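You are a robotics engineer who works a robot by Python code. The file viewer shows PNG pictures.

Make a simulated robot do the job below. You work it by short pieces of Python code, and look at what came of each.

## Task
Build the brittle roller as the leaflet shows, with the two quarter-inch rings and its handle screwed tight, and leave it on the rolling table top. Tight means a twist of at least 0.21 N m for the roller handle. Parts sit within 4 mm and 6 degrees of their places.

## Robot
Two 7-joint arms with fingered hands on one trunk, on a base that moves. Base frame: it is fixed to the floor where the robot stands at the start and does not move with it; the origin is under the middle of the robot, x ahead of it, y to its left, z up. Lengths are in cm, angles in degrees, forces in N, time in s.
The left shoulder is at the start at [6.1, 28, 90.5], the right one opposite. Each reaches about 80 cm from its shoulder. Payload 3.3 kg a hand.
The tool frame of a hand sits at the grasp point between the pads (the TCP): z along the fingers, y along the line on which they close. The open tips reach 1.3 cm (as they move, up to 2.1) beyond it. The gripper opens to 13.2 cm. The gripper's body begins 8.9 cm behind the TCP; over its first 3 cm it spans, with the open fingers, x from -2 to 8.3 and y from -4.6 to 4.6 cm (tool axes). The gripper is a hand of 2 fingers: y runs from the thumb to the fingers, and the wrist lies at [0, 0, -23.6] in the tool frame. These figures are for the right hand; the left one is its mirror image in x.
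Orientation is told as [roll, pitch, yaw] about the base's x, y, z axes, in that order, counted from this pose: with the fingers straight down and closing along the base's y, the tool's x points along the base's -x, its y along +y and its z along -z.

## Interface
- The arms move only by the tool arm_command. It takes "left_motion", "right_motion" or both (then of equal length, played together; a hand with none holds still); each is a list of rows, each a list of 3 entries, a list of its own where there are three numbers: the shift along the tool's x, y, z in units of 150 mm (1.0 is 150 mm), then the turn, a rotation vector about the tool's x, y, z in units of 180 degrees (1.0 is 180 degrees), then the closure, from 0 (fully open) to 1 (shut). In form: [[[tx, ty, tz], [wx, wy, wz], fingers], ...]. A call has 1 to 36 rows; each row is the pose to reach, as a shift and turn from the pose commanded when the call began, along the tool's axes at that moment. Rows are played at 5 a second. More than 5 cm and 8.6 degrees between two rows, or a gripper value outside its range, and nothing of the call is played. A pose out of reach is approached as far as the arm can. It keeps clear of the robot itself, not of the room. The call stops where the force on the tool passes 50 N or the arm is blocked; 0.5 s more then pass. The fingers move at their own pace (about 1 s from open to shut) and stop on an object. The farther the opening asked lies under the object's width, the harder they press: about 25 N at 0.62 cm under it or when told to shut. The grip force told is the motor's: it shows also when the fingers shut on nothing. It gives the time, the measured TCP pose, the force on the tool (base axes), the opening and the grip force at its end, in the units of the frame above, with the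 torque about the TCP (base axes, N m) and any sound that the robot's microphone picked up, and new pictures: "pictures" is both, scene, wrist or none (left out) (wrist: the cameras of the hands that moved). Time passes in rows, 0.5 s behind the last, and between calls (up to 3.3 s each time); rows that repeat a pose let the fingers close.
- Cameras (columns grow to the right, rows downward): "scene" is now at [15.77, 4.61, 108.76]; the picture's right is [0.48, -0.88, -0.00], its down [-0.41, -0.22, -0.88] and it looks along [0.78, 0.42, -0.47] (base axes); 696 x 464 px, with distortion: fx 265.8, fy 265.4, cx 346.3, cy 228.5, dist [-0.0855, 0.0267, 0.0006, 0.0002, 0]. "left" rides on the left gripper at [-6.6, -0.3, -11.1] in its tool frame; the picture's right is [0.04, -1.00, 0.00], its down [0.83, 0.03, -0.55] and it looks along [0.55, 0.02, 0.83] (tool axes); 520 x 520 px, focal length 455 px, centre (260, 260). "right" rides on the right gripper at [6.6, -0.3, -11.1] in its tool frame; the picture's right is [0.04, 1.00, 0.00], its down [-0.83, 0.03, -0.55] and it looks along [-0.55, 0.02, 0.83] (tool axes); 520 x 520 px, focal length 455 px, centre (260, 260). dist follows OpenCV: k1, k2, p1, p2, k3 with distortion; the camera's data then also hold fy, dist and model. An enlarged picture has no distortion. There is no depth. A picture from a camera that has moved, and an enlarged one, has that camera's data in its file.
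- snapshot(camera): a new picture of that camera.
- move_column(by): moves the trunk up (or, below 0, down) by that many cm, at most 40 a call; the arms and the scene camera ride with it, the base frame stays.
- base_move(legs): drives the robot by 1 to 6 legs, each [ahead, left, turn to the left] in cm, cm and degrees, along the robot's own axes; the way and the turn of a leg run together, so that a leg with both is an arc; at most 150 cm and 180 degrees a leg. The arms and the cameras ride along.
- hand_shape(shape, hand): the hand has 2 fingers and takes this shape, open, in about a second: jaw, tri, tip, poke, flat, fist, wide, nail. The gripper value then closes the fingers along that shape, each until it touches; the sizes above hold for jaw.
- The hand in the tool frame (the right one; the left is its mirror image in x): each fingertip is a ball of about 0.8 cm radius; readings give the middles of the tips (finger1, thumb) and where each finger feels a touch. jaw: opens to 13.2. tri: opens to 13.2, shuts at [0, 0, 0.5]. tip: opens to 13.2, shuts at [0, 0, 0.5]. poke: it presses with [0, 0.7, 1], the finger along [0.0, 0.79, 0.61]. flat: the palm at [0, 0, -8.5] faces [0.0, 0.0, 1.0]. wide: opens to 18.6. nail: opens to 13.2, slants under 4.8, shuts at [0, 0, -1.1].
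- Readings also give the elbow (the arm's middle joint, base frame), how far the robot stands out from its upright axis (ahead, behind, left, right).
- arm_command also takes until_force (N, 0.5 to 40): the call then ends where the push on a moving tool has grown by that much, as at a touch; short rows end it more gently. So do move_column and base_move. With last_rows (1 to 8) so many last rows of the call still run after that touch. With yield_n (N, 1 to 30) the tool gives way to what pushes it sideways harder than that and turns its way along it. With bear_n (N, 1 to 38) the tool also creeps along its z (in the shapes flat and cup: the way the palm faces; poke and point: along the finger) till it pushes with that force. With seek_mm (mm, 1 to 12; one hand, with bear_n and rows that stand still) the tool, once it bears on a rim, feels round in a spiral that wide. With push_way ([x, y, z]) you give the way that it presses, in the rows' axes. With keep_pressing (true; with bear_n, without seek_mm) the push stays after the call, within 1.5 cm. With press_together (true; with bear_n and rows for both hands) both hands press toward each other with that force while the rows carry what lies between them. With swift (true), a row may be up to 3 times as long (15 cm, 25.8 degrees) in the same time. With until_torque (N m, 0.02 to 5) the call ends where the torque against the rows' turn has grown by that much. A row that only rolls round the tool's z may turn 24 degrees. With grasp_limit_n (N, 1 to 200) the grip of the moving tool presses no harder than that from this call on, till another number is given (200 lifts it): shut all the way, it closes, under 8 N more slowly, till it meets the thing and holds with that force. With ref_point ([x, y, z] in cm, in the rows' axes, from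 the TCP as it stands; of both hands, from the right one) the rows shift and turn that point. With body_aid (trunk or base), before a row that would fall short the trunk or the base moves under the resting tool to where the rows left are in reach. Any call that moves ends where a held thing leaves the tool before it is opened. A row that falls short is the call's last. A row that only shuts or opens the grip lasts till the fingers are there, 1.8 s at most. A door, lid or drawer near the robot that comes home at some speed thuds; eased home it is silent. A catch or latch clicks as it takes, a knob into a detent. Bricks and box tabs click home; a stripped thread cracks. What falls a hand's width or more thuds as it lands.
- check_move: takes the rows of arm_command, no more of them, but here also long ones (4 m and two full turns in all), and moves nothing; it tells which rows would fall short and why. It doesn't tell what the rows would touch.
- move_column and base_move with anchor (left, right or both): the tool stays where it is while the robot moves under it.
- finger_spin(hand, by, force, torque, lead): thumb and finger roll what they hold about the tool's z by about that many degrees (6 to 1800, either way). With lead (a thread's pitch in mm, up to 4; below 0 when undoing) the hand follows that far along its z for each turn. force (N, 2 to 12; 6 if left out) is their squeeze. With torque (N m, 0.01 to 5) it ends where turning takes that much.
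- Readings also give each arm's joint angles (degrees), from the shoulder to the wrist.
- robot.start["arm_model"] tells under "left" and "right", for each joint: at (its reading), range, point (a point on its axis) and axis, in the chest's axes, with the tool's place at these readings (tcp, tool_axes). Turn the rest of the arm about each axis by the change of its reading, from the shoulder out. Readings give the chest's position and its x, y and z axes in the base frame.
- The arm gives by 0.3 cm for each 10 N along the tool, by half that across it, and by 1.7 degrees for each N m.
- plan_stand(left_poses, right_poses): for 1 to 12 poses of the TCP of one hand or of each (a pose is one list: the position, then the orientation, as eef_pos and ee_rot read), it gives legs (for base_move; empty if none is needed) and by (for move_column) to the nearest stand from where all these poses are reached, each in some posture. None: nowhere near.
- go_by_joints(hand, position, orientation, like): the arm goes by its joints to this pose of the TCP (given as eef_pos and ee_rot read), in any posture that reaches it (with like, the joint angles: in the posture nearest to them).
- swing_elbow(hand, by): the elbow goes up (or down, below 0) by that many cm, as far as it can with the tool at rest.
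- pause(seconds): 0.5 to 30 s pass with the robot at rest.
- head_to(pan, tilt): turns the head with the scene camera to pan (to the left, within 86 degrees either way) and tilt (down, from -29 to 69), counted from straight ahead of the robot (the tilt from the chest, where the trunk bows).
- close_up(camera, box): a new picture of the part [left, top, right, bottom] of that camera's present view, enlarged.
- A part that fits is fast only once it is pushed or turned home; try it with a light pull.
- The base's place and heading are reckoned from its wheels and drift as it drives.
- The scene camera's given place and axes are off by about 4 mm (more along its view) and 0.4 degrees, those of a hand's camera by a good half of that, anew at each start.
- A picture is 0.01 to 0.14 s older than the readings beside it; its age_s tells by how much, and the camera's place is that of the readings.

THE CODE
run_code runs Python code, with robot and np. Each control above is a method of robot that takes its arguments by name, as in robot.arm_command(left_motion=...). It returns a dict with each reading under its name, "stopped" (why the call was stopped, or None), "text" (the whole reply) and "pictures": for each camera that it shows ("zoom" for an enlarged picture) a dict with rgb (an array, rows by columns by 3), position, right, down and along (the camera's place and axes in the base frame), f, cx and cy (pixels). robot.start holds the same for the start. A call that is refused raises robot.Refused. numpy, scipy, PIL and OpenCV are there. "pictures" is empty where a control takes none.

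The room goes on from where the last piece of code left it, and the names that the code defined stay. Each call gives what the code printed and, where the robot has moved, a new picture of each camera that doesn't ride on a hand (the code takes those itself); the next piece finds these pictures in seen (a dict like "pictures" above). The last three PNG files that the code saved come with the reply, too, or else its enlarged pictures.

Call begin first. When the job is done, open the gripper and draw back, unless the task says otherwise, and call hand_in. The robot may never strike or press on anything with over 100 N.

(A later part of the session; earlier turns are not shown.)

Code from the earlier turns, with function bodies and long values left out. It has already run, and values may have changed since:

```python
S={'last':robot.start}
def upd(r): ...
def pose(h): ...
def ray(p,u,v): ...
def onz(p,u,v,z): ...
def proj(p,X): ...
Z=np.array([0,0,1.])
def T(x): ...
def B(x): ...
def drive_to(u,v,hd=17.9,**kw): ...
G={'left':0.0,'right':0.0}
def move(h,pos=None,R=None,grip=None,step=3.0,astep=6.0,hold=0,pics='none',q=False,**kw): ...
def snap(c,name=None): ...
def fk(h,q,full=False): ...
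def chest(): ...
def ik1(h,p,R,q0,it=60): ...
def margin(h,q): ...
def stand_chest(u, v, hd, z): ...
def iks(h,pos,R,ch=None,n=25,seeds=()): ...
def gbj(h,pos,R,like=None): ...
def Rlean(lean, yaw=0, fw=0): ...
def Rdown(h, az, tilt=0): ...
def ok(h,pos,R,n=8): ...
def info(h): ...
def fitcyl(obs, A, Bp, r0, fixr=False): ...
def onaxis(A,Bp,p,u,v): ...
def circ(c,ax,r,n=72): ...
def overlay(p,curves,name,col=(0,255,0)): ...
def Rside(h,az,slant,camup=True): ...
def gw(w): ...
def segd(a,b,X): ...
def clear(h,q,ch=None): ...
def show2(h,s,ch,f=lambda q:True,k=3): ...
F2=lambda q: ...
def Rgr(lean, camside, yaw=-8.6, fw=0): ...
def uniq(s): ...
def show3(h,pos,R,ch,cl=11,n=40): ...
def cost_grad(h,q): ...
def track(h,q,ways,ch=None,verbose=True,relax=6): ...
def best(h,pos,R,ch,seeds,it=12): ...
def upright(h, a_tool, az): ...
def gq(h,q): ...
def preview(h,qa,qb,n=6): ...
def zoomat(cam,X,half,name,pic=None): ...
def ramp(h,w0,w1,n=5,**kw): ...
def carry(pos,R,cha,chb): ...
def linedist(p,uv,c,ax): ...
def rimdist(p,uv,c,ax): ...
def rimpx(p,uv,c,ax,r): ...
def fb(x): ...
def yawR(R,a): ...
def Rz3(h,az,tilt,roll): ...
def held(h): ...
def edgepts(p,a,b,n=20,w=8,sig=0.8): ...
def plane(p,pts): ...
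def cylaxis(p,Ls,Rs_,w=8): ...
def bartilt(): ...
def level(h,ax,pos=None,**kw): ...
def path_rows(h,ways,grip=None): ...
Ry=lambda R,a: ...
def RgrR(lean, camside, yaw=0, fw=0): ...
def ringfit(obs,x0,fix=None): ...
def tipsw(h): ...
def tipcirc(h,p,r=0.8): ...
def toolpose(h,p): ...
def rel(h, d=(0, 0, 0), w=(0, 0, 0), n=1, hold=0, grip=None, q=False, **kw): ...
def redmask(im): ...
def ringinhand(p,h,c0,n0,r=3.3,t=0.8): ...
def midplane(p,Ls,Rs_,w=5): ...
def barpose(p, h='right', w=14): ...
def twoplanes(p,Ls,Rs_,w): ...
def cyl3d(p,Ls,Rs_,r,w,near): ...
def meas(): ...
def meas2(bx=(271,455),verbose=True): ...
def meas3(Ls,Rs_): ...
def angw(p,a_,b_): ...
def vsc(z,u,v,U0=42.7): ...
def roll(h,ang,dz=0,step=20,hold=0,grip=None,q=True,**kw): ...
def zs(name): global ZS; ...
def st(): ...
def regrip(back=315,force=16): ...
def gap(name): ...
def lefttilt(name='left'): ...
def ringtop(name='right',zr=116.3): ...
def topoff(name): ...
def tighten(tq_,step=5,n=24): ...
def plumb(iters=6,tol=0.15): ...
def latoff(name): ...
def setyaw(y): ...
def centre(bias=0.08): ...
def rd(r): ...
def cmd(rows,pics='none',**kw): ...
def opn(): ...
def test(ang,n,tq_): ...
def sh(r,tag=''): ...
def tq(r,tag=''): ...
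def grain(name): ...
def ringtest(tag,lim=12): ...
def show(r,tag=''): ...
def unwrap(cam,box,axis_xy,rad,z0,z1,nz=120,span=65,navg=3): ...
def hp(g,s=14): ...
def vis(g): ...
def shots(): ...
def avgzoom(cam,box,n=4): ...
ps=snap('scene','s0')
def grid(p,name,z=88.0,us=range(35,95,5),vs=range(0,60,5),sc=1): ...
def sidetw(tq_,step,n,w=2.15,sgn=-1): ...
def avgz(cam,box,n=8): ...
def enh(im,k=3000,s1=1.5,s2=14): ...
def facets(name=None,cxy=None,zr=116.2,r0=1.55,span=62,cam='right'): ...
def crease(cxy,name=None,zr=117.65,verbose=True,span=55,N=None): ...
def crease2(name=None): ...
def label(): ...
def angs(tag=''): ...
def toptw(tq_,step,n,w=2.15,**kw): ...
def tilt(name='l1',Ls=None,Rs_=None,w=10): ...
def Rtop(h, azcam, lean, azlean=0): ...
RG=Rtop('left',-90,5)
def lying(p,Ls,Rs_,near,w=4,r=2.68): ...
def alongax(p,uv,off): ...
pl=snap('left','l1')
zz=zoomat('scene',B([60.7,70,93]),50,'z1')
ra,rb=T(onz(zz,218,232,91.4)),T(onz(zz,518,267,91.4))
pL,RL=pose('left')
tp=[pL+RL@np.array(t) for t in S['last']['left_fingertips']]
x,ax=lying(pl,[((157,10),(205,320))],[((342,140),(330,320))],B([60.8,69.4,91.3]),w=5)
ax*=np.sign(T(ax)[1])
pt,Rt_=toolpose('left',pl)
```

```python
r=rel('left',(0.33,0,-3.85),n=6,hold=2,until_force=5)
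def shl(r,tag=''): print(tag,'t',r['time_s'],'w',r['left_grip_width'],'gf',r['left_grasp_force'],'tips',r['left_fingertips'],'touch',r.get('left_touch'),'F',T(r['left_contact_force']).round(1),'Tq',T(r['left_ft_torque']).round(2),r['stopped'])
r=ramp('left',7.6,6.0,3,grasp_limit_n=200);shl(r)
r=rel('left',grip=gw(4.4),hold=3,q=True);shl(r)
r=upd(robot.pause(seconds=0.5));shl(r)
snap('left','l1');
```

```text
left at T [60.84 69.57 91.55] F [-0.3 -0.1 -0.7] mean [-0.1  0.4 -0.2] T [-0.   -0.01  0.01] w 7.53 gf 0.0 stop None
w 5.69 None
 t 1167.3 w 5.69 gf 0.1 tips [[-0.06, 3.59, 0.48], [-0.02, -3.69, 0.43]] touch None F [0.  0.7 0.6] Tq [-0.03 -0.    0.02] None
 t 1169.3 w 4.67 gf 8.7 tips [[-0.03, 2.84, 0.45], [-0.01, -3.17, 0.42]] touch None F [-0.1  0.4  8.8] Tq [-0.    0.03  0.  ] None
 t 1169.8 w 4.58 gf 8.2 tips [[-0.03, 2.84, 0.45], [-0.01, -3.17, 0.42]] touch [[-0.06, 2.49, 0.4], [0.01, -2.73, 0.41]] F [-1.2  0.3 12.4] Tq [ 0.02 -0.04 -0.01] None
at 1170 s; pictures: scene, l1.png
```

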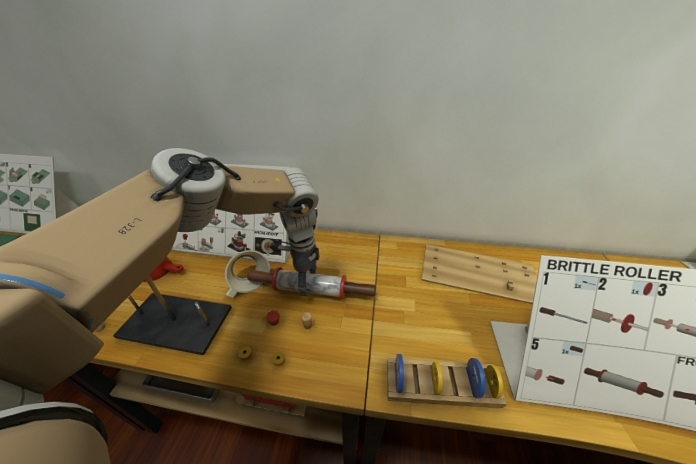

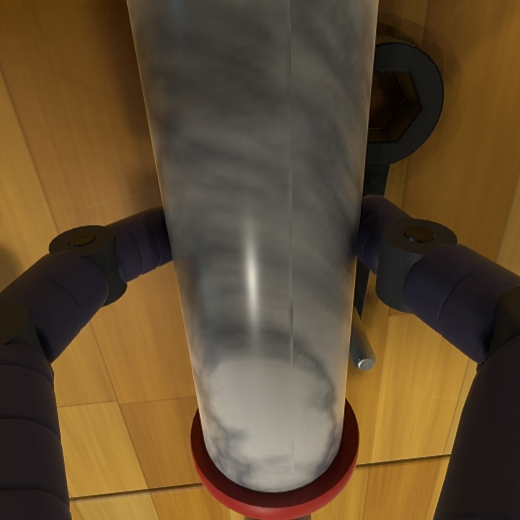

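```python
for i in range(3):
    r=upd(robot.pause(seconds=0.5));shl(r)
pl=snap('left','l1')
x,ax=lying(pl,[((128,10),(160,170)),((178,290),(196,400))],[((377,10),(366,160)),((355,290),(346,390))],pose('left')[0],w=5)
pt,Rt_=toolpose('left',pl);print('rel tool',Rt_.T@(x-pt),T(pt))
zoomat('scene',B([60.7,70,93]),30,'z1');
```

```text
t 1170.3 w 4.59 gf 7.6 tips [[0.07, 2.82, 0.28], [0.07, -3.2, 0.54]] touch None F [ 0.7 -0.   4.9] Tq [ 0.01  0.04 -0.02] None
 t 1170.8 w 4.56 gf 7.6 tips [[0.07, 2.82, 0.28], [0.07, -3.2, 0.54]] touch [[0.0, 2.52, 0.44], [0.01, -2.79, 0.4]] F [0.7 0.1 6.3] Tq [ 0.   -0.02  0.  ] None
 t 1171.3 w 4.56 gf 7.3 tips [[0.07, 2.82, 0.28], [0.07, -3.2, 0.54]] touch None F [ 0.4 -0.   9.1] Tq [ 0.    0.04 -0.03] None
axis pt [60.8  69.66 91.65] dir [ 0.001  1.    -0.012] (37, 40)
rel tool [ 0.05077514 -0.10546665  0.23763929] [60.67849229 69.70664874 91.87847268]
at 1171 s; pictures: scene, l1.png, z1.png
```

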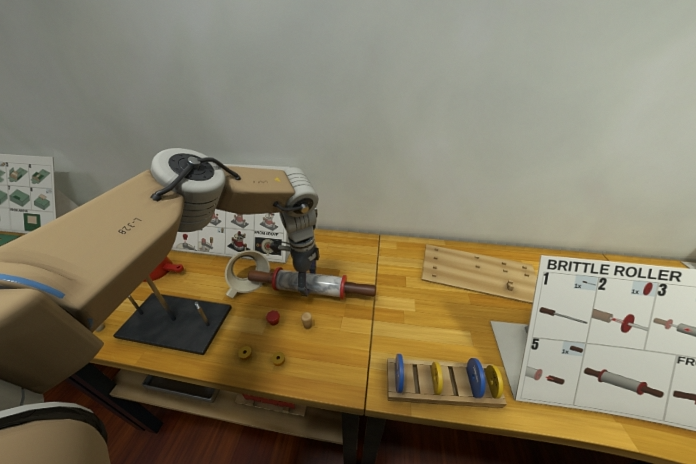

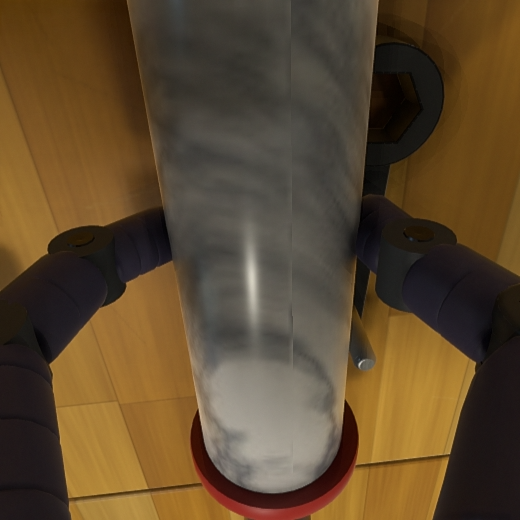

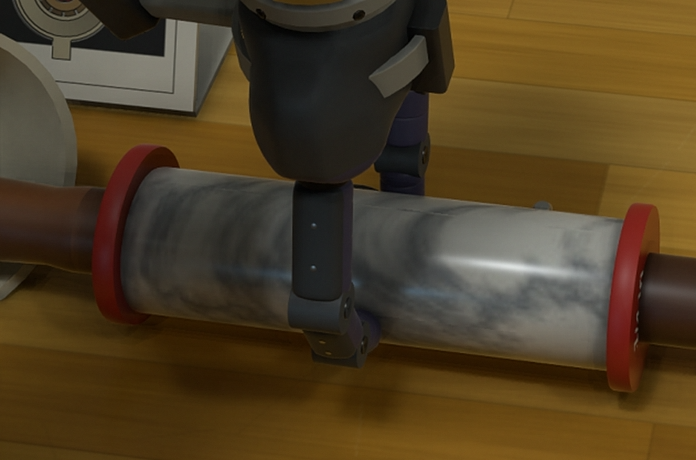

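```python
r=rel('left',(0,0,1.8),n=6,hold=2,q=True);shl(r);print(T(pose('left')[0]),r['left_mean force'])
r=upd(robot.pause(seconds=1.0));shl(r);print(T(pose('left')[0]),r['left_mean force'])
pl=snap('left','l1');zoomat('scene',B([60.7,73,93]),55,'z1')
def depth():
    pl=snap('left','l1');x,ax=lying(pl,[((128,10),(160,170)),((178,290),(196,400))],[((377,10),(366,160)),((355,290),(346,390))],pose('left')[0],w=12)
    pt,Rt_=toolpose('left',pl);print('rel tool',(Rt_.T@(x-pt)).round(2),'axis in tool',(Rt_.T@ax).round(3));return x,ax
depth();
```

```text
t 1173.4 w 4.22 gf 1.0 tips [[-0.04, 2.75, 0.37], [0.04, -2.91, 0.32]] touch None F [-0.2 -0.   3.5] Tq [ 0.02 -0.02  0.02] None
[60.84402616 69.52456386 93.43      ] [0.13, -0.32, 4.91]
 t 1174.4 w 4.08 gf 1.9 tips [[0.01, 2.71, 0.49], [-0.03, -2.77, 0.47]] touch None F [-0.3  0.2  4.4] Tq [-0.    0.03  0.  ] None
[60.72646602 69.58355211 93.48      ] [-0.34, -0.02, 4.49]
axis pt [61.07 69.57 93.  ] dir [-0.004  0.999 -0.032] (39, 12)
rel tool [ 0.03 -0.29  0.68] axis in tool [-1.     0.008  0.031]
at 1174 s; pictures: scene, z1.png, l1.png
```

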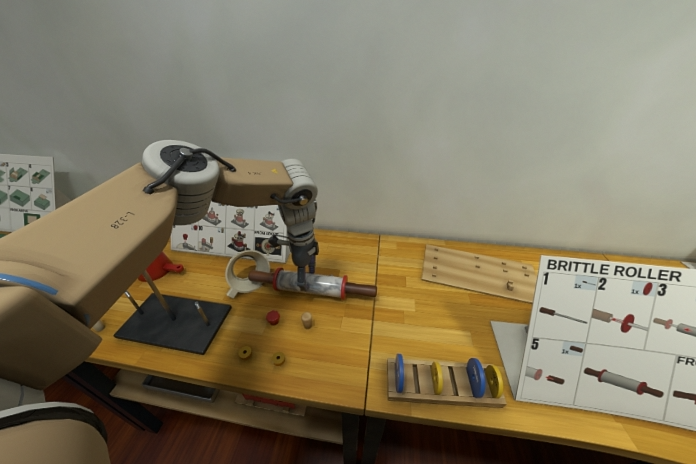

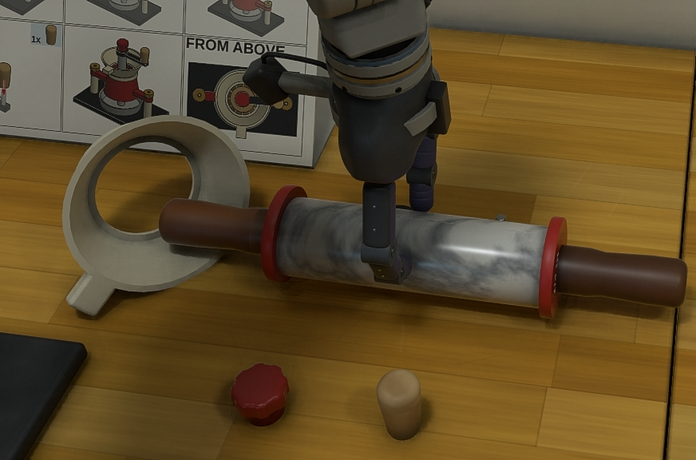

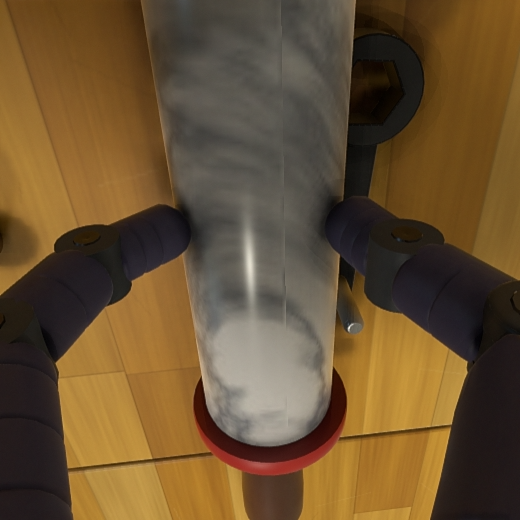

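```python
r=ramp('left',4.2,7.0,5);shl(r)
upd(robot.pause(seconds=0.5))
pl=snap('left','l1')
x,ax=lying(pl,[((143,10),(170,190)),((186,290),(199,385))],[((354,10),(346,170)),((338,290),(332,385))],pose('left')[0],w=9)
pt,Rt_=toolpose('left',pl);print('rel tool',(Rt_.T@(x-pt)).round(2))
move('left',B([T(x)[0]+0.1,69.55,90.3]),RG,step=0.6,hold=2,until_force=4)
pl=snap('left','l2');zoomat('scene',B([60.7,70,92]),30,'z1');
```

```text
w 6.94 None
 t 1177.5 w 6.94 gf 0.2 tips [[0.05, 4.22, 0.46], [0.01, -4.4, 0.45]] touch None F [-0.9 -0.  -0.4] Tq [ 0.01 -0.01 -0.04] None
axis pt [60.92 69.48 91.49] dir [ 0.002  1.    -0.008] (40, 40)
rel tool [ 0.15 -0.03  2.16]
left at T [61.03 69.54 90.05] err [ 0.01 -0.01 -0.25] aerr 0.3 F [-0.2 -0.9  0.5] w 6.99 gf 0.0 stop None
   > left joints allow a turn about the tool's z of: [150.0, -250.0]
at 1180 s; pictures: scene, l1.png, l2.png, z1.png
```

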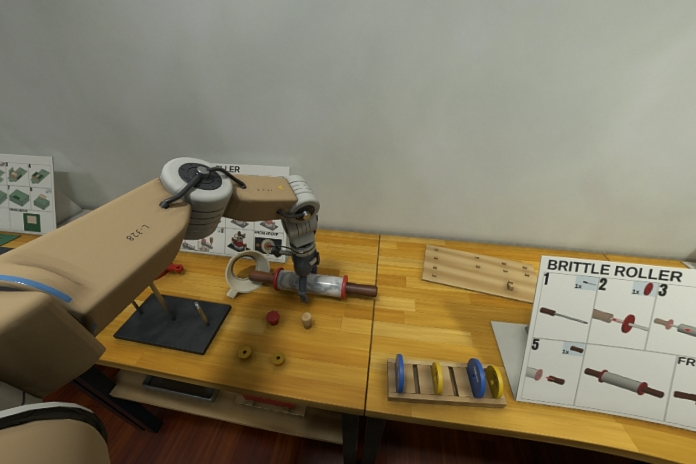

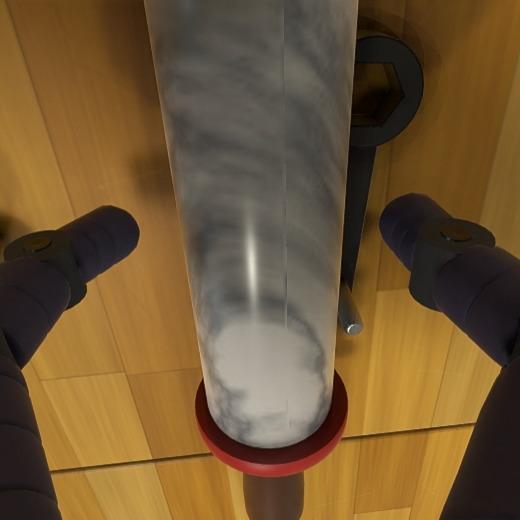

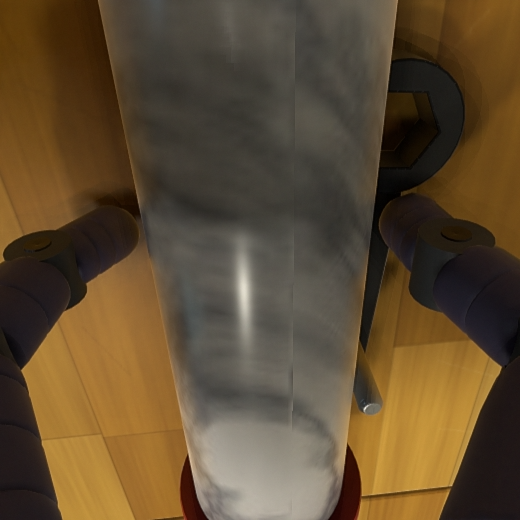

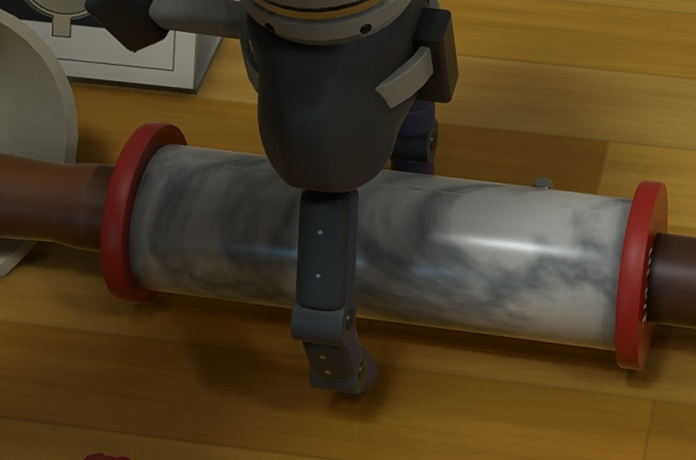

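```python
rel('left',(0,0,0.3),n=1,hold=2)
for w in (5.6,4.9,4.3,3.7):
    r=rel('left',grip=gw(w),hold=2,q=True);shl(r,f'cmd {w}');print('    ',T(pose('left')[0]).round(2))
r=upd(robot.pause(seconds=1.0));shl(r);print(r['left_mean force'])
pl=snap('left','l2');zoomat('scene',B([60.7,72,92]),50,'z1');
```

```text
left at T [61.22 69.59 90.3 ] F [-0.4 -0.5 -0.7] mean [ 0.  -0.  -0.1] T [ 0.01 -0.    0.02] w 6.99 gf 0.0 stop None
cmd 5.6 t 1182.0 w 5.59 gf 0.0 tips [[0.05, 3.58, 0.45], [-0.03, -3.63, 0.36]] touch None F [-0.8 -0.2  0.5] Tq [-0.02 -0.03 -0.01] None
     [61.24 69.58 90.29]
cmd 4.9 t 1183.0 w 4.78 gf 0.1 tips [[0.02, 3.23, 0.57], [-0.06, -3.33, 0.49]] touch None F [ 0.1 -0.3  0.1] Tq [ 0.01 -0.04 -0.03] None
     [61.23 69.58 90.29]
cmd 4.3 t 1184.3 w 4.31 gf 1.3 tips [[-0.02, 2.87, 0.49], [0.02, -2.93, 0.52]] touch None F [ 0.6  0.  -0.1] Tq [0.01 0.01 0.04] None
     [61.2  69.59 90.28]
cmd 3.7 t 1185.7 w 4.04 gf 12.9 tips [[0.0, 2.68, 0.51], [0.03, -2.8, 0.34]] touch [[0.02, 2.43, 0.27], [-0.03, -2.59, 0.01]] F [-1.2 -0.1  5.6] Tq [-0.01  0.01 -0.01] None
     [61.02 69.65 90.35]
 t 1186.7 w 3.97 gf 11.5 tips [[0.0, 2.68, 0.51], [0.02, -2.75, 0.51]] touch [[0.03, 2.49, 0.29], [-0.04, -2.69, 0.0]] F [-1.1  0.2  5.7] Tq [-0.02  0.04 -0.02] None
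[-0.08, -0.02, 3.82]
at 1187 s; pictures: scene, l2.png, z1.png
```

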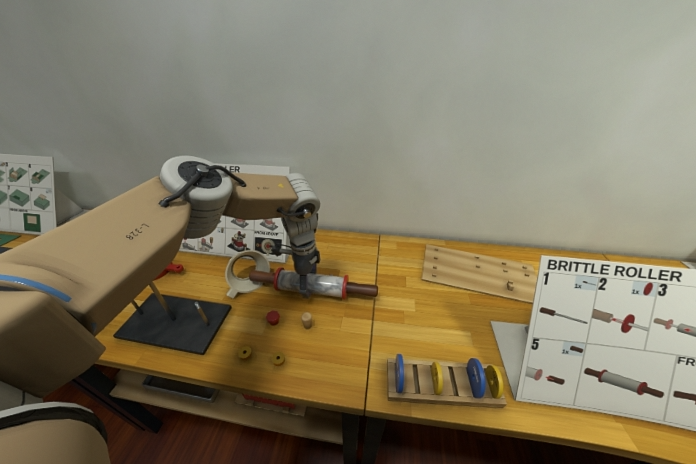

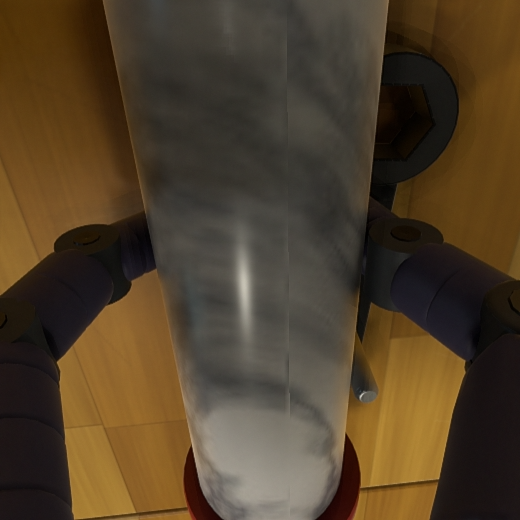

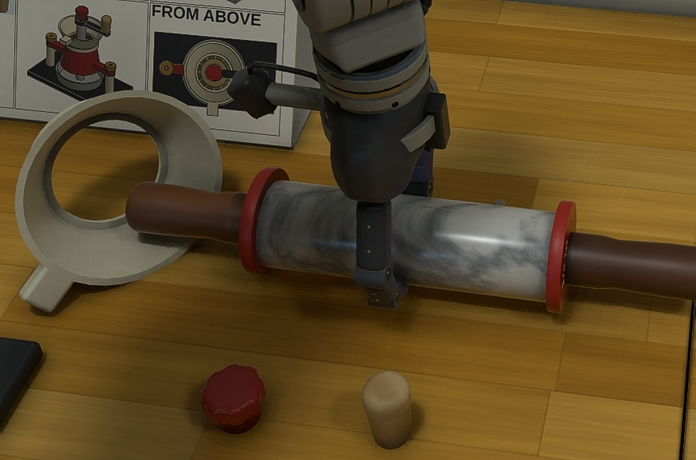

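```python
for i in range(4):
    r=rel('left',(0,0,0.4),n=1,hold=2,q=True);shl(r);print('    ',T(pose('left')[0]).round(2),T(r['left_mean force']).round(1))
pl=snap('left','l2');zoomat('scene',B([60.7,72,92]),50,'z1');
```

```text
t 1187.8 w 3.91 gf 11.6 tips [[0.0, 2.68, 0.51], [0.01, -2.93, 0.48]] touch [[-0.06, 2.38, 0.29], [-0.01, -2.71, 0.13]] F [-0.4 -0.4 -4.2] Tq [ 0.01 -0.07 -0.04] None
     [61.05 69.52 90.62] [-1.1 -0.2 -4.8]
 t 1189.0 w 4.17 gf 19.0 tips [[0.0, 2.68, 0.51], [0.05, -3.12, 0.47]] touch [[0.02, 2.48, 0.36], [-0.04, -2.73, 0.21]] F [ 1.2 -0.8 -1.9] Tq [0.02 0.03 0.04] None
     [61.18 69.65 91.18] [ 0.9  0.  -5.6]
 t 1190.1 w 4.11 gf 17.0 tips [[0.0, 2.68, 0.51], [-0.05, -3.04, 0.53]] touch [[-0.02, 2.54, 0.41], [0.0, -2.86, 0.39]] F [-1.1 -0.3 -9.8] Tq [ 0.04  0.11 -0.06] None
     [61.08 69.63 91.35] [-0.4 -0.1 -8.1]
 t 1191.7 w 3.22 gf 5.3 tips [[0.0, 1.82, 0.27], [0.01, -2.0, 0.28]] touch [[0.01, 1.83, 0.62], None] F [-1.1  1.5 12.9] Tq [-0.45 -0.19  0.21] stopped in row 3 (left hand): the force on the tool passed its limit at 63 N (the readings are from after the stop); the commanded pose is now the measured one
     [61.67 69.27 93.98] [ 0.4  0.9 17.2]
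at 1192 s; hardest force stop 63 N; pictures: scene, l2.png, z1.png
```

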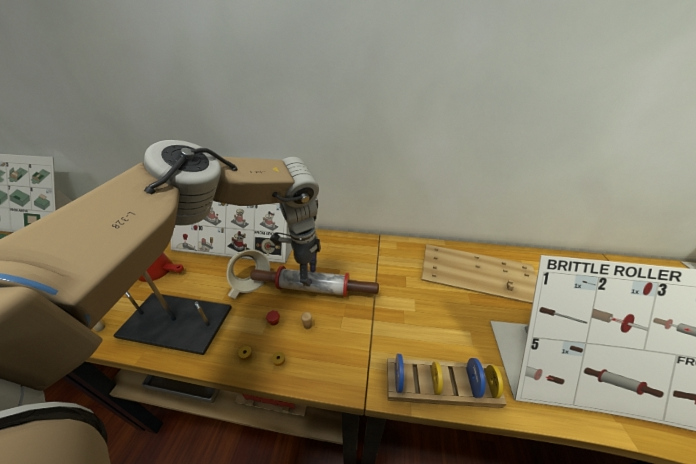

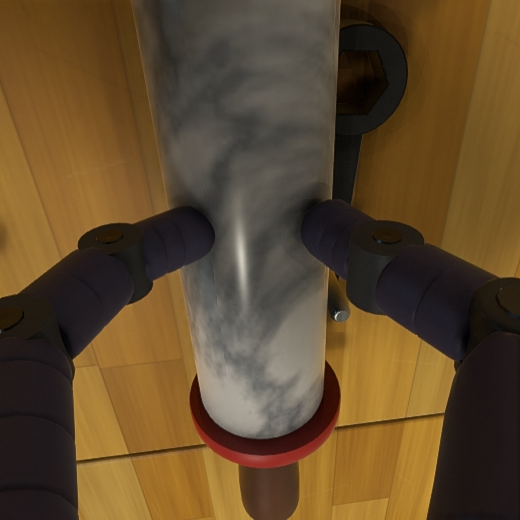

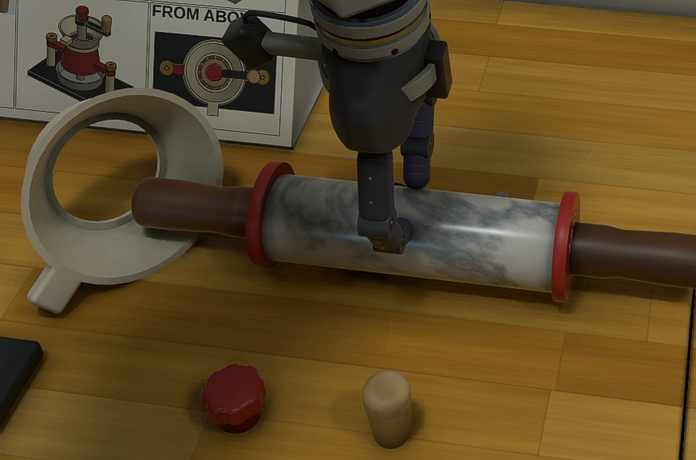

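```python
G['left']=gw(3.7)
r=rel('left',(0,0,1.5),n=3,hold=1,q=True);shl(r)
r=move('left',B([60.5,68,102]),RG,grip=gw(6),hold=2);shl(r)
pl=snap('left','l1');zoomat('scene',B([60.7,72,92]),60,'z1');
```

```text
t 1192.9 w 3.58 gf 0.1 tips [[0.02, 2.58, 0.43], [0.08, -2.69, 0.55]] touch None F [-0.4 -0.1  0. ] Tq [0.02 0.   0.  ] stopped in row 4 (left hand): the held thing left the tool; the commanded pose is now the measured one
left at T [ 60.39  67.88 102.07] err [-0.11 -0.12  0.07] aerr 0.4 F [-0.3 -0.3  0.1] w 5.94 gf 0.0 stop None
   > left joints allow a turn about the tool's z of: [150.0, -210.0]
   > stops so far: 1, the hardest at 63 N
 t 1194.1 w 5.94 gf 0.0 tips [[0.04, 3.83, 0.5], [0.03, -3.79, 0.54]] touch None F [-0.3 -0.3  0.1] Tq [ 0.01 -0.    0.01] None
at 1194 s; pictures: scene, l1.png, z1.png
```

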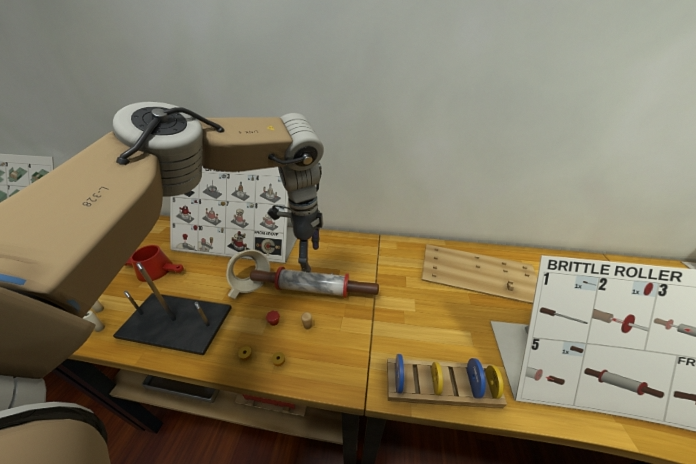

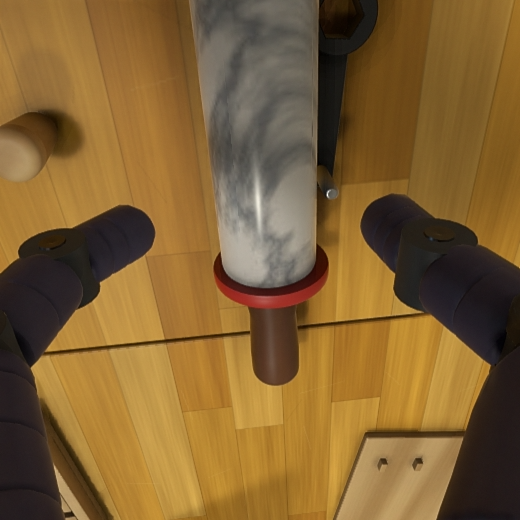

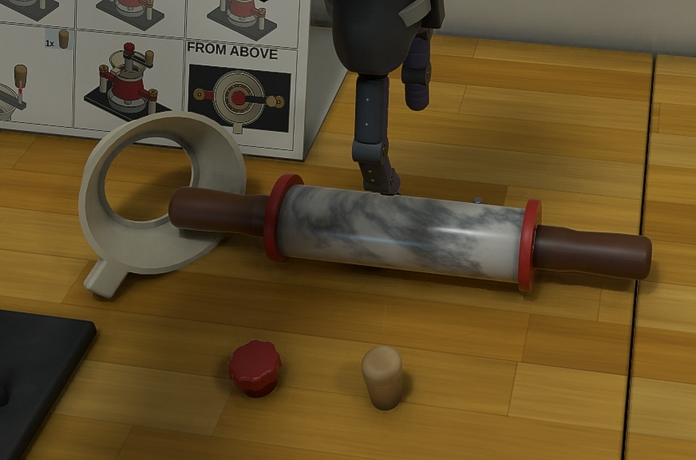

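```python
x,ax=lying(pl,[((191,10),(219,240))],[((318,10),(316,240))],B([60.8,66,91.3]),w=5);ax*=np.sign(T(ax)[1])
print('ring outer',alongax(pl,(272,309),Z*3.27),'handle end',alongax(pl,(275,385),Z*1.0))
track('left',S['last']['left_joint angles'],[(B([60.8,56.5,99]),RG),(B([60.8,56.5,91.6]),RG),(B([58,56.5,92.6]),RG),(B([58,45,92.6]),RG),(B([58,35,92.6]),RG)])
move('left',B([60.6,56.5,97]),RG,grip=gw(5.6),hold=2)
pl=snap('left','l1');
```

```text
axis pt [61.54 66.01 91.51] dir [ 0.02  -1.    -0.004] (17, 20)
ring outer [61.68 59.21 91.48] handle end [61.85 50.62 91.44]
   [61. 56. 99.] m16 err0.0 cl 35.9 [  99.    1. -131.   39.  -66.   32.  -31.] elbow [ 39.  67. 132.]
   [61. 56. 92.] m12 err0.0 cl 34.0 [  88.   -3. -135.   27.  -59.   33.  -31.] elbow [ 39.  65. 126.]
   [58. 56. 93.] m17 err0.0 cl 35.4 [  91.    7. -117.   48.  -67.   14.  -29.] elbow [ 40.  69. 129.]
   [58. 45. 93.] m0 err2.7 cl 25.1 [  91.  -17. -147.   30.  -47.   43.   -6.] elbow [ 36.  59. 127.]
   [58. 35. 93.] m0 err9.2 cl 21.2 [  91.  -18. -147.   30.  -39.   45.   10.] elbow [ 35.  58. 128.]
left at T [60.84 56.57 97.13] err [0.24 0.07 0.13] aerr 0.4 F [0.  0.1 0.1] w 5.61 gf 0.2 stop None
   > left joints allow a turn about the tool's z of: [160.0, -220.0]
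   > stops so far: 1, the hardest at 63 N
at 1196 s; pictures: scene, l1.png
```

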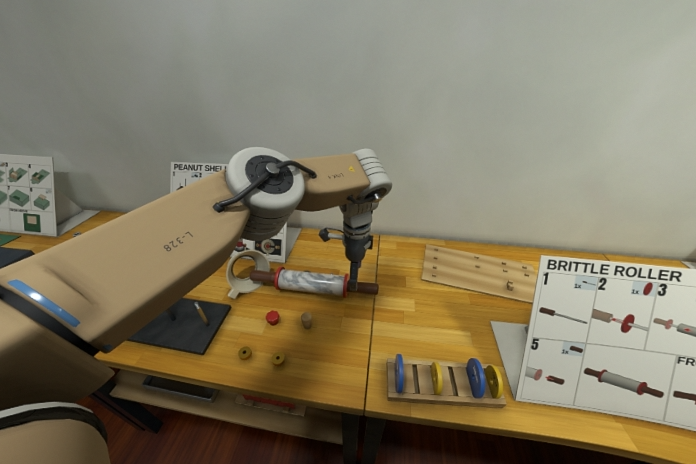

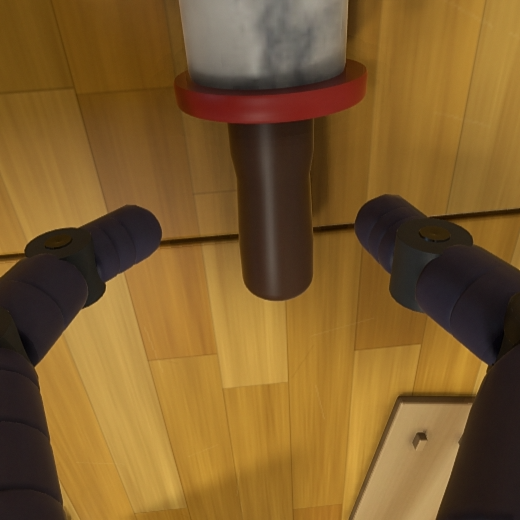

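```python
qL=np.array(S['last']['left_joint angles']);print(qL)
def Rdr(az,lean=5):
    # roller direction az (camera looks along it); lean about the roller's axis, fingers away from the robot
    return Rtop('left',az,lean,az+90)
PATH=[([61.7,56.5,91.6],-90),([59,56.5,92.4],-90),([59,44,92.4],-90),([59,32,92.4],-90),([60,29,92.4],-65),([64,20.5,92.4],-62)]
for u,v,hd,z in [(2.2,30,-16,130),(2.2,22,-16,130),(2.2,30,-30,130),(2.2,22,-30,130),(6,22,-25,130),(10,16,-20,133),(14,13,-20,133)]:
    chh=stand_chest(u,v,hd,z);print('stand',u,v,hd,z)
    m,q=best('left',PATH[0][0],Rdr(-90),chh,[qL])
    if q is None: print('  none');continue
    track('left',q,[(B(p_),Rdr(a)) for p_,a in PATH],chh)
```

```text
[  95.5    1.5 -125.3   35.9  -68.7   27.1  -34.7]
stand 2.2 30 -16 130
   [62. 56. 92.] m22 err0.0 cl 35.1 [  91.   34. -119.   53.  -62.   14.  -50.] elbow [ 41.  63. 129.]
   [59. 56. 92.] m20 err0.0 cl 35.5 [  93.   40. -117.   68.  -64.    7.  -44.] elbow [ 40.  66. 130.]
   [59. 44. 92.] m21 err0.0 cl 23.1 [  93.   21. -119.   60.  -63.   11.  -31.] elbow [ 41.  56. 130.]
   [59. 32. 92.] m11 err0.0 cl 10.9 [  89.   -8. -136.   28.  -59.   33.  -25.] elbow [ 38.  42. 127.]
   [60. 29. 92.] m0 err2.9 cl 8.4 [  91.  -12. -147.   32.  -48.   42.   15.] elbow [ 37.  41. 128.]
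   [64. 20. 92.] m0 err11.6 cl 3.4 [  92.  -15. -147.   32.  -33.   48.   37.] elbow [ 36.  40. 129.]
stand 2.2 22 -16 130
   [62. 56. 92.] m22 err0.0 cl 34.7 [  90.   41. -119.   48.  -62.   16.  -62.] elbow [ 40.  58. 128.]
   [59. 56. 92.] m20 err0.0 cl 35.4 [  93.   49. -116.   64.  -64.    9.  -56.] elbow [ 38.  62. 130.]
   [59. 44. 92.] m20 err0.0 cl 23.1 [  94.   34. -118.   67.  -63.    8.  -38.] elbow [ 41.  55. 130.]
   [59. 32. 92.] m21 err0.0 cl 11.3 [  92.   13. -120.   53.  -63.   14.  -29.] elbow [ 41.  44. 129.]
   [60. 29. 92.] m17 err0.0 cl 7.6 [  90.   -1. -130.   32.  -64.   27.   -7.] elbow [ 39.  37. 128.]
   [64. 20. 92.] m0 err6.2 cl 3.6 [  90.  -11. -147.   28.  -44.   45.   19.] elbow [ 37.  34. 127.]
stand 2.2 30 -30 130
   [62. 56. 92.] m20 err0.0 cl 35.9 [  93.   64. -114.   80.  -64.    1.  -44.] elbow [ 44.  67. 129.]
   [59. 56. 92.] m18 err0.0 cl 35.6 [  95.   69. -114.   90.  -66.   -2.  -39.] elbow [ 43.  69. 130.]
   [59. 44. 92.] m18 err0.0 cl 23.2 [  96.   48. -118.   88.  -64.   -0.  -21.] elbow [ 47.  60. 131.]
   [59. 32. 92.] m20 err0.0 cl 11.3 [  95.   26. -120.   71.  -63.    7.  -12.] elbow [ 47.  48. 131.]
   [60. 29. 92.] m19 err0.0 cl 8.1 [  93.   15. -122.   56.  -65.   14.    9.] elbow [ 46.  43. 130.]
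   [64. 20. 92.] m0 err4.2 cl 4.6 [  92.   -4. -147.   33.  -46.   43.   26.] elbow [ 42.  35. 128.]
stand 2.2 22 -30 130
   [62. 56. 92.] m19 err0.0 cl 35.8 [  90.   73. -111.   74.  -65.    3.  -58.] elbow [ 41.  63. 129.]
   [59. 56. 92.] m17 err0.0 cl 35.6 [  92.   79. -110.   84.  -67.   -1.  -54.] elbow [ 39.  65. 129.]
   [59. 44. 92.] m17 err0.0 cl 23.2 [  95.   62. -115.   91.  -66.   -2.  -32.] elbow [ 44.  58. 130.]
   [59. 32. 92.] m19 err0.0 cl 11.3 [  96.   41. -118.   84.  -64.    2.  -17.] elbow [ 47.  48. 131.]
   [60. 29. 92.] m19 err0.0 cl 8.2 [  96.   32. -121.   74.  -65.    7.    9.] elbow [ 47.  43. 131.]
   [64. 20. 92.] m9 err0.0 cl 6.5 [  88.    3. -138.   26.  -62.   35.    3.] elbow [ 43.  30. 127.]
stand 6 22 -25 130
   [62. 56. 92.] m19 err0.0 cl 35.9 [  92.   70. -112.   82.  -65.    0.  -53.] elbow [ 42.  65. 129.]
   [59. 56. 92.] m17 err0.0 cl 35.6 [  94.   75. -112.   92.  -67.   -3.  -49.] elbow [ 41.  67. 130.]
   [59. 44. 92.] m17 err0.0 cl 23.2 [  96.   57. -117.   96.  -65.   -4.  -26.] elbow [ 46.  59. 131.]
   [59. 32. 92.] m19 err0.0 cl 11.3 [  97.   35. -119.   88.  -63.    1.  -11.] elbow [ 49.  49. 131.]
   [60. 29. 92.] m20 err0.0 cl 8.2 [  96.   26. -121.   79.  -64.    6.   14.] elbow [ 49.  44. 131.]
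   [64. 20. 92.] m16 err0.0 cl 6.6 [  90.   -1. -131.   33.  -64.   28.    5.] elbow [ 45.  32. 128.]
stand 10 16 -20 133
   [62. 56. 92.] m24 err0.0 cl 35.9 [  82.   71. -107.   79.  -60.   -0.  -61.] elbow [ 42.  62. 131.]
   [59. 56. 92.] m22 err0.0 cl 35.6 [  83.   77. -106.   89.  -62.   -4.  -58.] elbow [ 40.  64. 131.]
   [59. 44. 92.] m20 err0.0 cl 23.2 [  86.   61. -109.   98.  -64.   -9.  -34.] elbow [ 45.  59. 131.]
   [59. 32. 92.] m20 err0.0 cl 11.3 [  90.   40. -116.   95.  -63.   -7.  -15.] elbow [ 50.  49. 132.]
   [60. 29. 92.] m21 err0.0 cl 8.2 [  92.   31. -118.   87.  -63.   -3.   12.] elbow [ 51.  44. 132.]
   [64. 20. 92.] m21 err0.0 cl 6.6 [  89.   10. -121.   57.  -63.   10.    9.] elbow [ 50.  34. 131.]
stand 14 13 -20 133
   [62. 56. 92.] m24 err0.0 cl 35.9 [  78.   81. -103.   88.  -60.   -3.  -63.] elbow [ 42.  63. 131.]
   [59. 56. 92.] m23 err0.0 cl 35.6 [  77.   86. -101.   96.  -61.   -6.  -61.] elbow [ 40.  64. 131.]
   [59. 44. 92.] m18 err0.0 cl 23.2 [  80.   71. -103.  108.  -66.  -14.  -35.] elbow [ 46.  59. 130.]
   [59. 32. 92.] m18 err0.0 cl 11.3 [  90.   48. -116.  108.  -64.  -13.  -12.] elbow [ 53.  50. 132.]
   [60. 29. 92.] m20 err0.0 cl 8.2 [  92.   38. -119.  102.  -64.   -9.   18.] elbow [ 54.  45. 132.]
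   [64. 20. 92.] m21 err0.0 cl 6.6 [  92.   20. -120.   79.  -63.    2.   19.] elbow [ 55.  36. 132.]
at 1196 s; pictures: none, as the robot has not moved
```

```python
move('left',B([58,56,103]),Rdr(-90),hold=1,q=True)
r=drive_to(7,20.5,17.9-25,anchor='left');print(r['robot x, y, heading'],r['stopped'],T(np.r_[r['robot x, y, heading'][:2],0]),T(pose('left')[0]),r['left_joint angles'],T(pose('right')[0]))
upd(robot.head_to(pan=55,tilt=36))
move('left',B([61.2,56.5,97]),Rdr(-90),hold=2)
pl=snap('left','l1');
```

```text
[0.16, 22.44, -7.1] None [ 7.04933761 21.30460136  0.        ] [ 57.6890409   56.53552741 102.66      ] [137.3, 80.2, -135.6, 104.3, -85.2, 3.0, -43.4] [ 22.65600219 -18.67757117 120.07      ]
left at T [61.17 56.27 97.08] err [-0.03 -0.23  0.08] aerr 0.5 F [-0.6 -0.   0.3] w 5.63 gf 0.0 stop None
   > left joints allow a turn about the tool's z of: [120.0, -220.0]
   > stops so far: 1, the hardest at 63 N
at 1209 s; pictures: scene, l1.png
```

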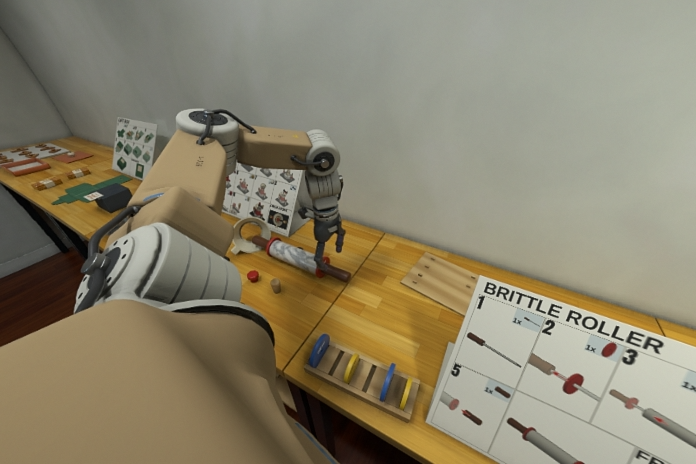

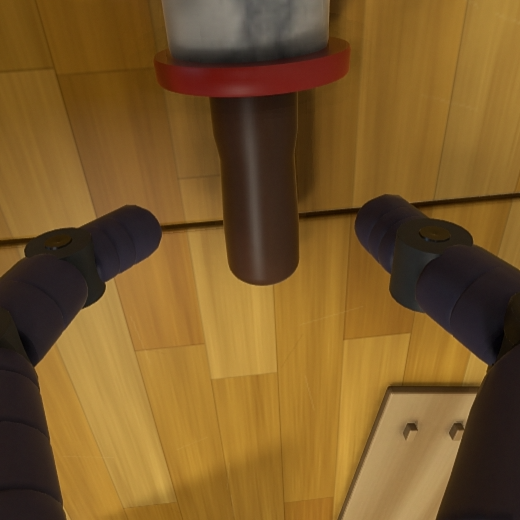

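```python
a=T(onz(pl,254.5,115,91.35));b_=T(onz(pl,263.5,255,91.35));rg=T(onz(pl,253,96,94.62));print(a.round(2),b_.round(2),'ring outer top',rg.round(2))
rr_=[T(onz(pl,*uv,91.35)) for uv in [(154,58),(350,48)]];print(np.round(rr_,2),np.linalg.norm(rr_[0]-rr_[1]))
vg=rg[1]-2.9;ug=np.interp(vg,[b_[1],a[1]],[b_[0],a[0]]);azr=np.degrees(np.arctan2(b_[1]-a[1],b_[0]-a[0]));print(ug,vg,azr)
Rg=Rdr(-89,3)
move('left',B([ug,vg,91.7]),Rg,step=0.9,hold=2,until_force=4)
pl=snap('left','l1');
```

```text
[61.53 58.22 91.35] [61.66 52.06 91.35] ring outer top [61.27 59.68 94.62]
[[58.2  60.34 91.35]
 [64.96 60.31 91.35]] 6.758672930798957
61.557712850411896 56.78164401586638 -88.77389636294544
left at T [61.59 56.75 91.77] err [ 0.03 -0.04  0.07] aerr 0.3 F [-0.6 -0.1 -0.4] w 5.63 gf 0.0 stop None
   > left joints allow a turn about the tool's z of: [120.0, -230.0]
   > stops so far: 1, the hardest at 63 N
at 1212 s; pictures: scene, l1.png
```

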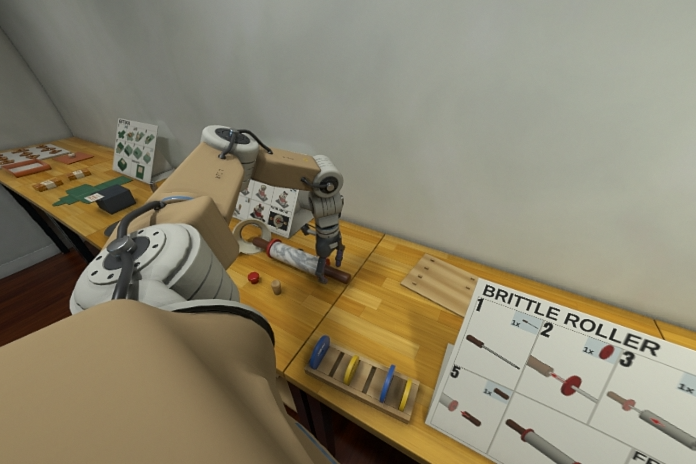

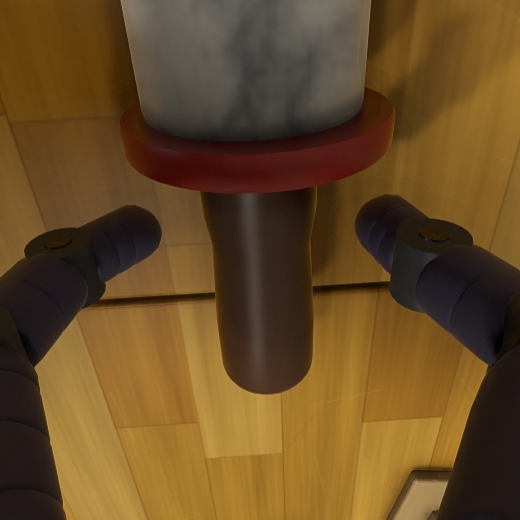

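```python
r=ramp('left',5.6,3.6,3,grasp_limit_n=14);shl(r)
r=rel('left',grip=gw(2.3),hold=2,q=True,grasp_limit_n=14);shl(r)
for i in range(4):
    r=upd(robot.pause(seconds=0.5));shl(r)
snap('left','l1');
```

```text
w 3.56 None
 t 1213.7 w 3.56 gf 0.0 tips [[-0.01, 2.41, 0.47], [-0.07, -2.58, 0.45]] touch None F [-0.3  0.8  0. ] Tq [-0.02 -0.02 -0.03] None
 t 1215.1 w 2.72 gf 13.8 tips [[-0.02, 2.05, 0.51], [0.01, -2.08, 0.51]] touch [[0.07, 1.55, 0.48], [0.01, -1.54, 0.47]] F [1.6 0.4 0.5] Tq [ 0.02 -0.05  0.01] None
 t 1215.6 w 2.72 gf 14.4 tips [[-0.02, 2.05, 0.51], [0.01, -2.08, 0.51]] touch [[-0.02, 1.61, 0.47], [0.01, -1.63, 0.48]] F [1.7 0.7 0.3] Tq [-0.02 -0.    0.  ] None
 t 1216.1 w 2.72 gf 14.1 tips [[-0.02, 2.05, 0.51], [0.01, -2.08, 0.51]] touch [[0.04, 1.56, 0.48], [0.0, -1.59, 0.45]] F [ 1.7 -0.2 -0.8] Tq [-0.02  0.02  0.  ] None
 t 1216.6 w 2.72 gf 14.5 tips [[-0.02, 2.05, 0.51], [0.01, -2.08, 0.51]] touch [[0.02, 1.62, 0.51], [-0.03, -1.54, 0.48]] F [ 1.6 -0.3  0.9] Tq [-0.   -0.01  0.03] None
 t 1217.2 w 2.72 gf 13.6 tips [[-0.02, 2.05, 0.51], [0.01, -2.08, 0.51]] touch [[-0.04, 1.62, 0.5], [-0.02, -1.59, 0.46]] F [0.7 0.7 0.4] Tq [-0.02 -0.    0.  ] None
at 1217 s; pictures: scene, l1.png
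```

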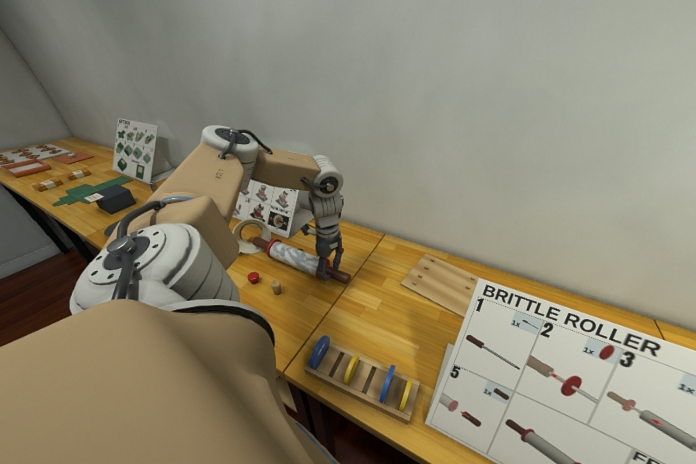

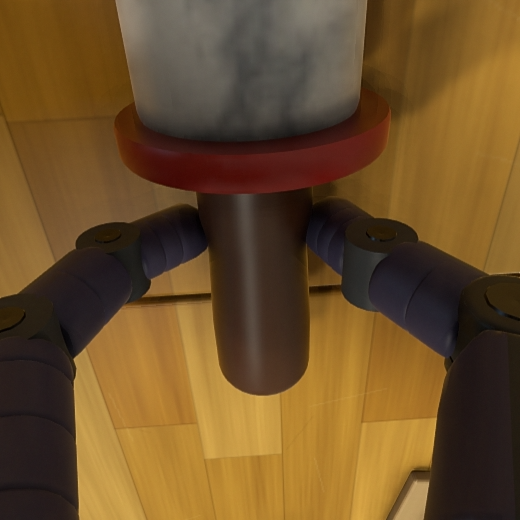

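```python
r=rel('left',grip=gw(2.0),hold=2,q=True,grasp_limit_n=22);shl(r)
r=rel('left',(0,0,0.7),n=3,hold=2,q=True);shl(r);print(T(pose('left')[0]).round(2),T(r['left_mean force']).round(1))
zoomat('scene',B([60.7,75,92]),45,'z0')
r=rel('left',(-1.0,-2.5,0),n=8,hold=1,q=True,until_force=12);shl(r);print(T(pose('left')[0]).round(2))
snap('left','l1');zoomat('scene',B([60.7,75,92]),45,'z1');
```

```text
t 1218.5 w 2.68 gf 22.0 tips [[-0.02, 2.05, 0.51], [0.0, -1.94, 0.35]] touch [[-0.02, 1.69, 0.54], [-0.02, -1.41, 0.36]] F [-0.4  1.5 -0.8] Tq [-0.   -0.01 -0.07] None
 t 1219.6 w 2.68 gf 22.0 tips [[-0.02, 2.05, 0.51], [0.0, -1.94, 0.35]] touch [[0.04, 1.55, 0.6], [0.02, -1.56, 0.43]] F [ 0.5  2.3 -6.7] Tq [-0.02  0.03 -0.02] None
[61.71 56.7  92.33] [ 0.2  1.9 -6.5]
 t 1221.7 w 2.68 gf 22.5 tips [[-0.02, 2.05, 0.51], [0.0, -1.94, 0.35]] touch [[0.0, 1.62, 0.51], [0.0, -1.48, 0.35]] F [-0.   1.5 -7.7] Tq [ 0.    0.01 -0.08] None
[60.72 54.25 92.67]
at 1222 s; pictures: scene, z0.png, l1.png, z1.png
```

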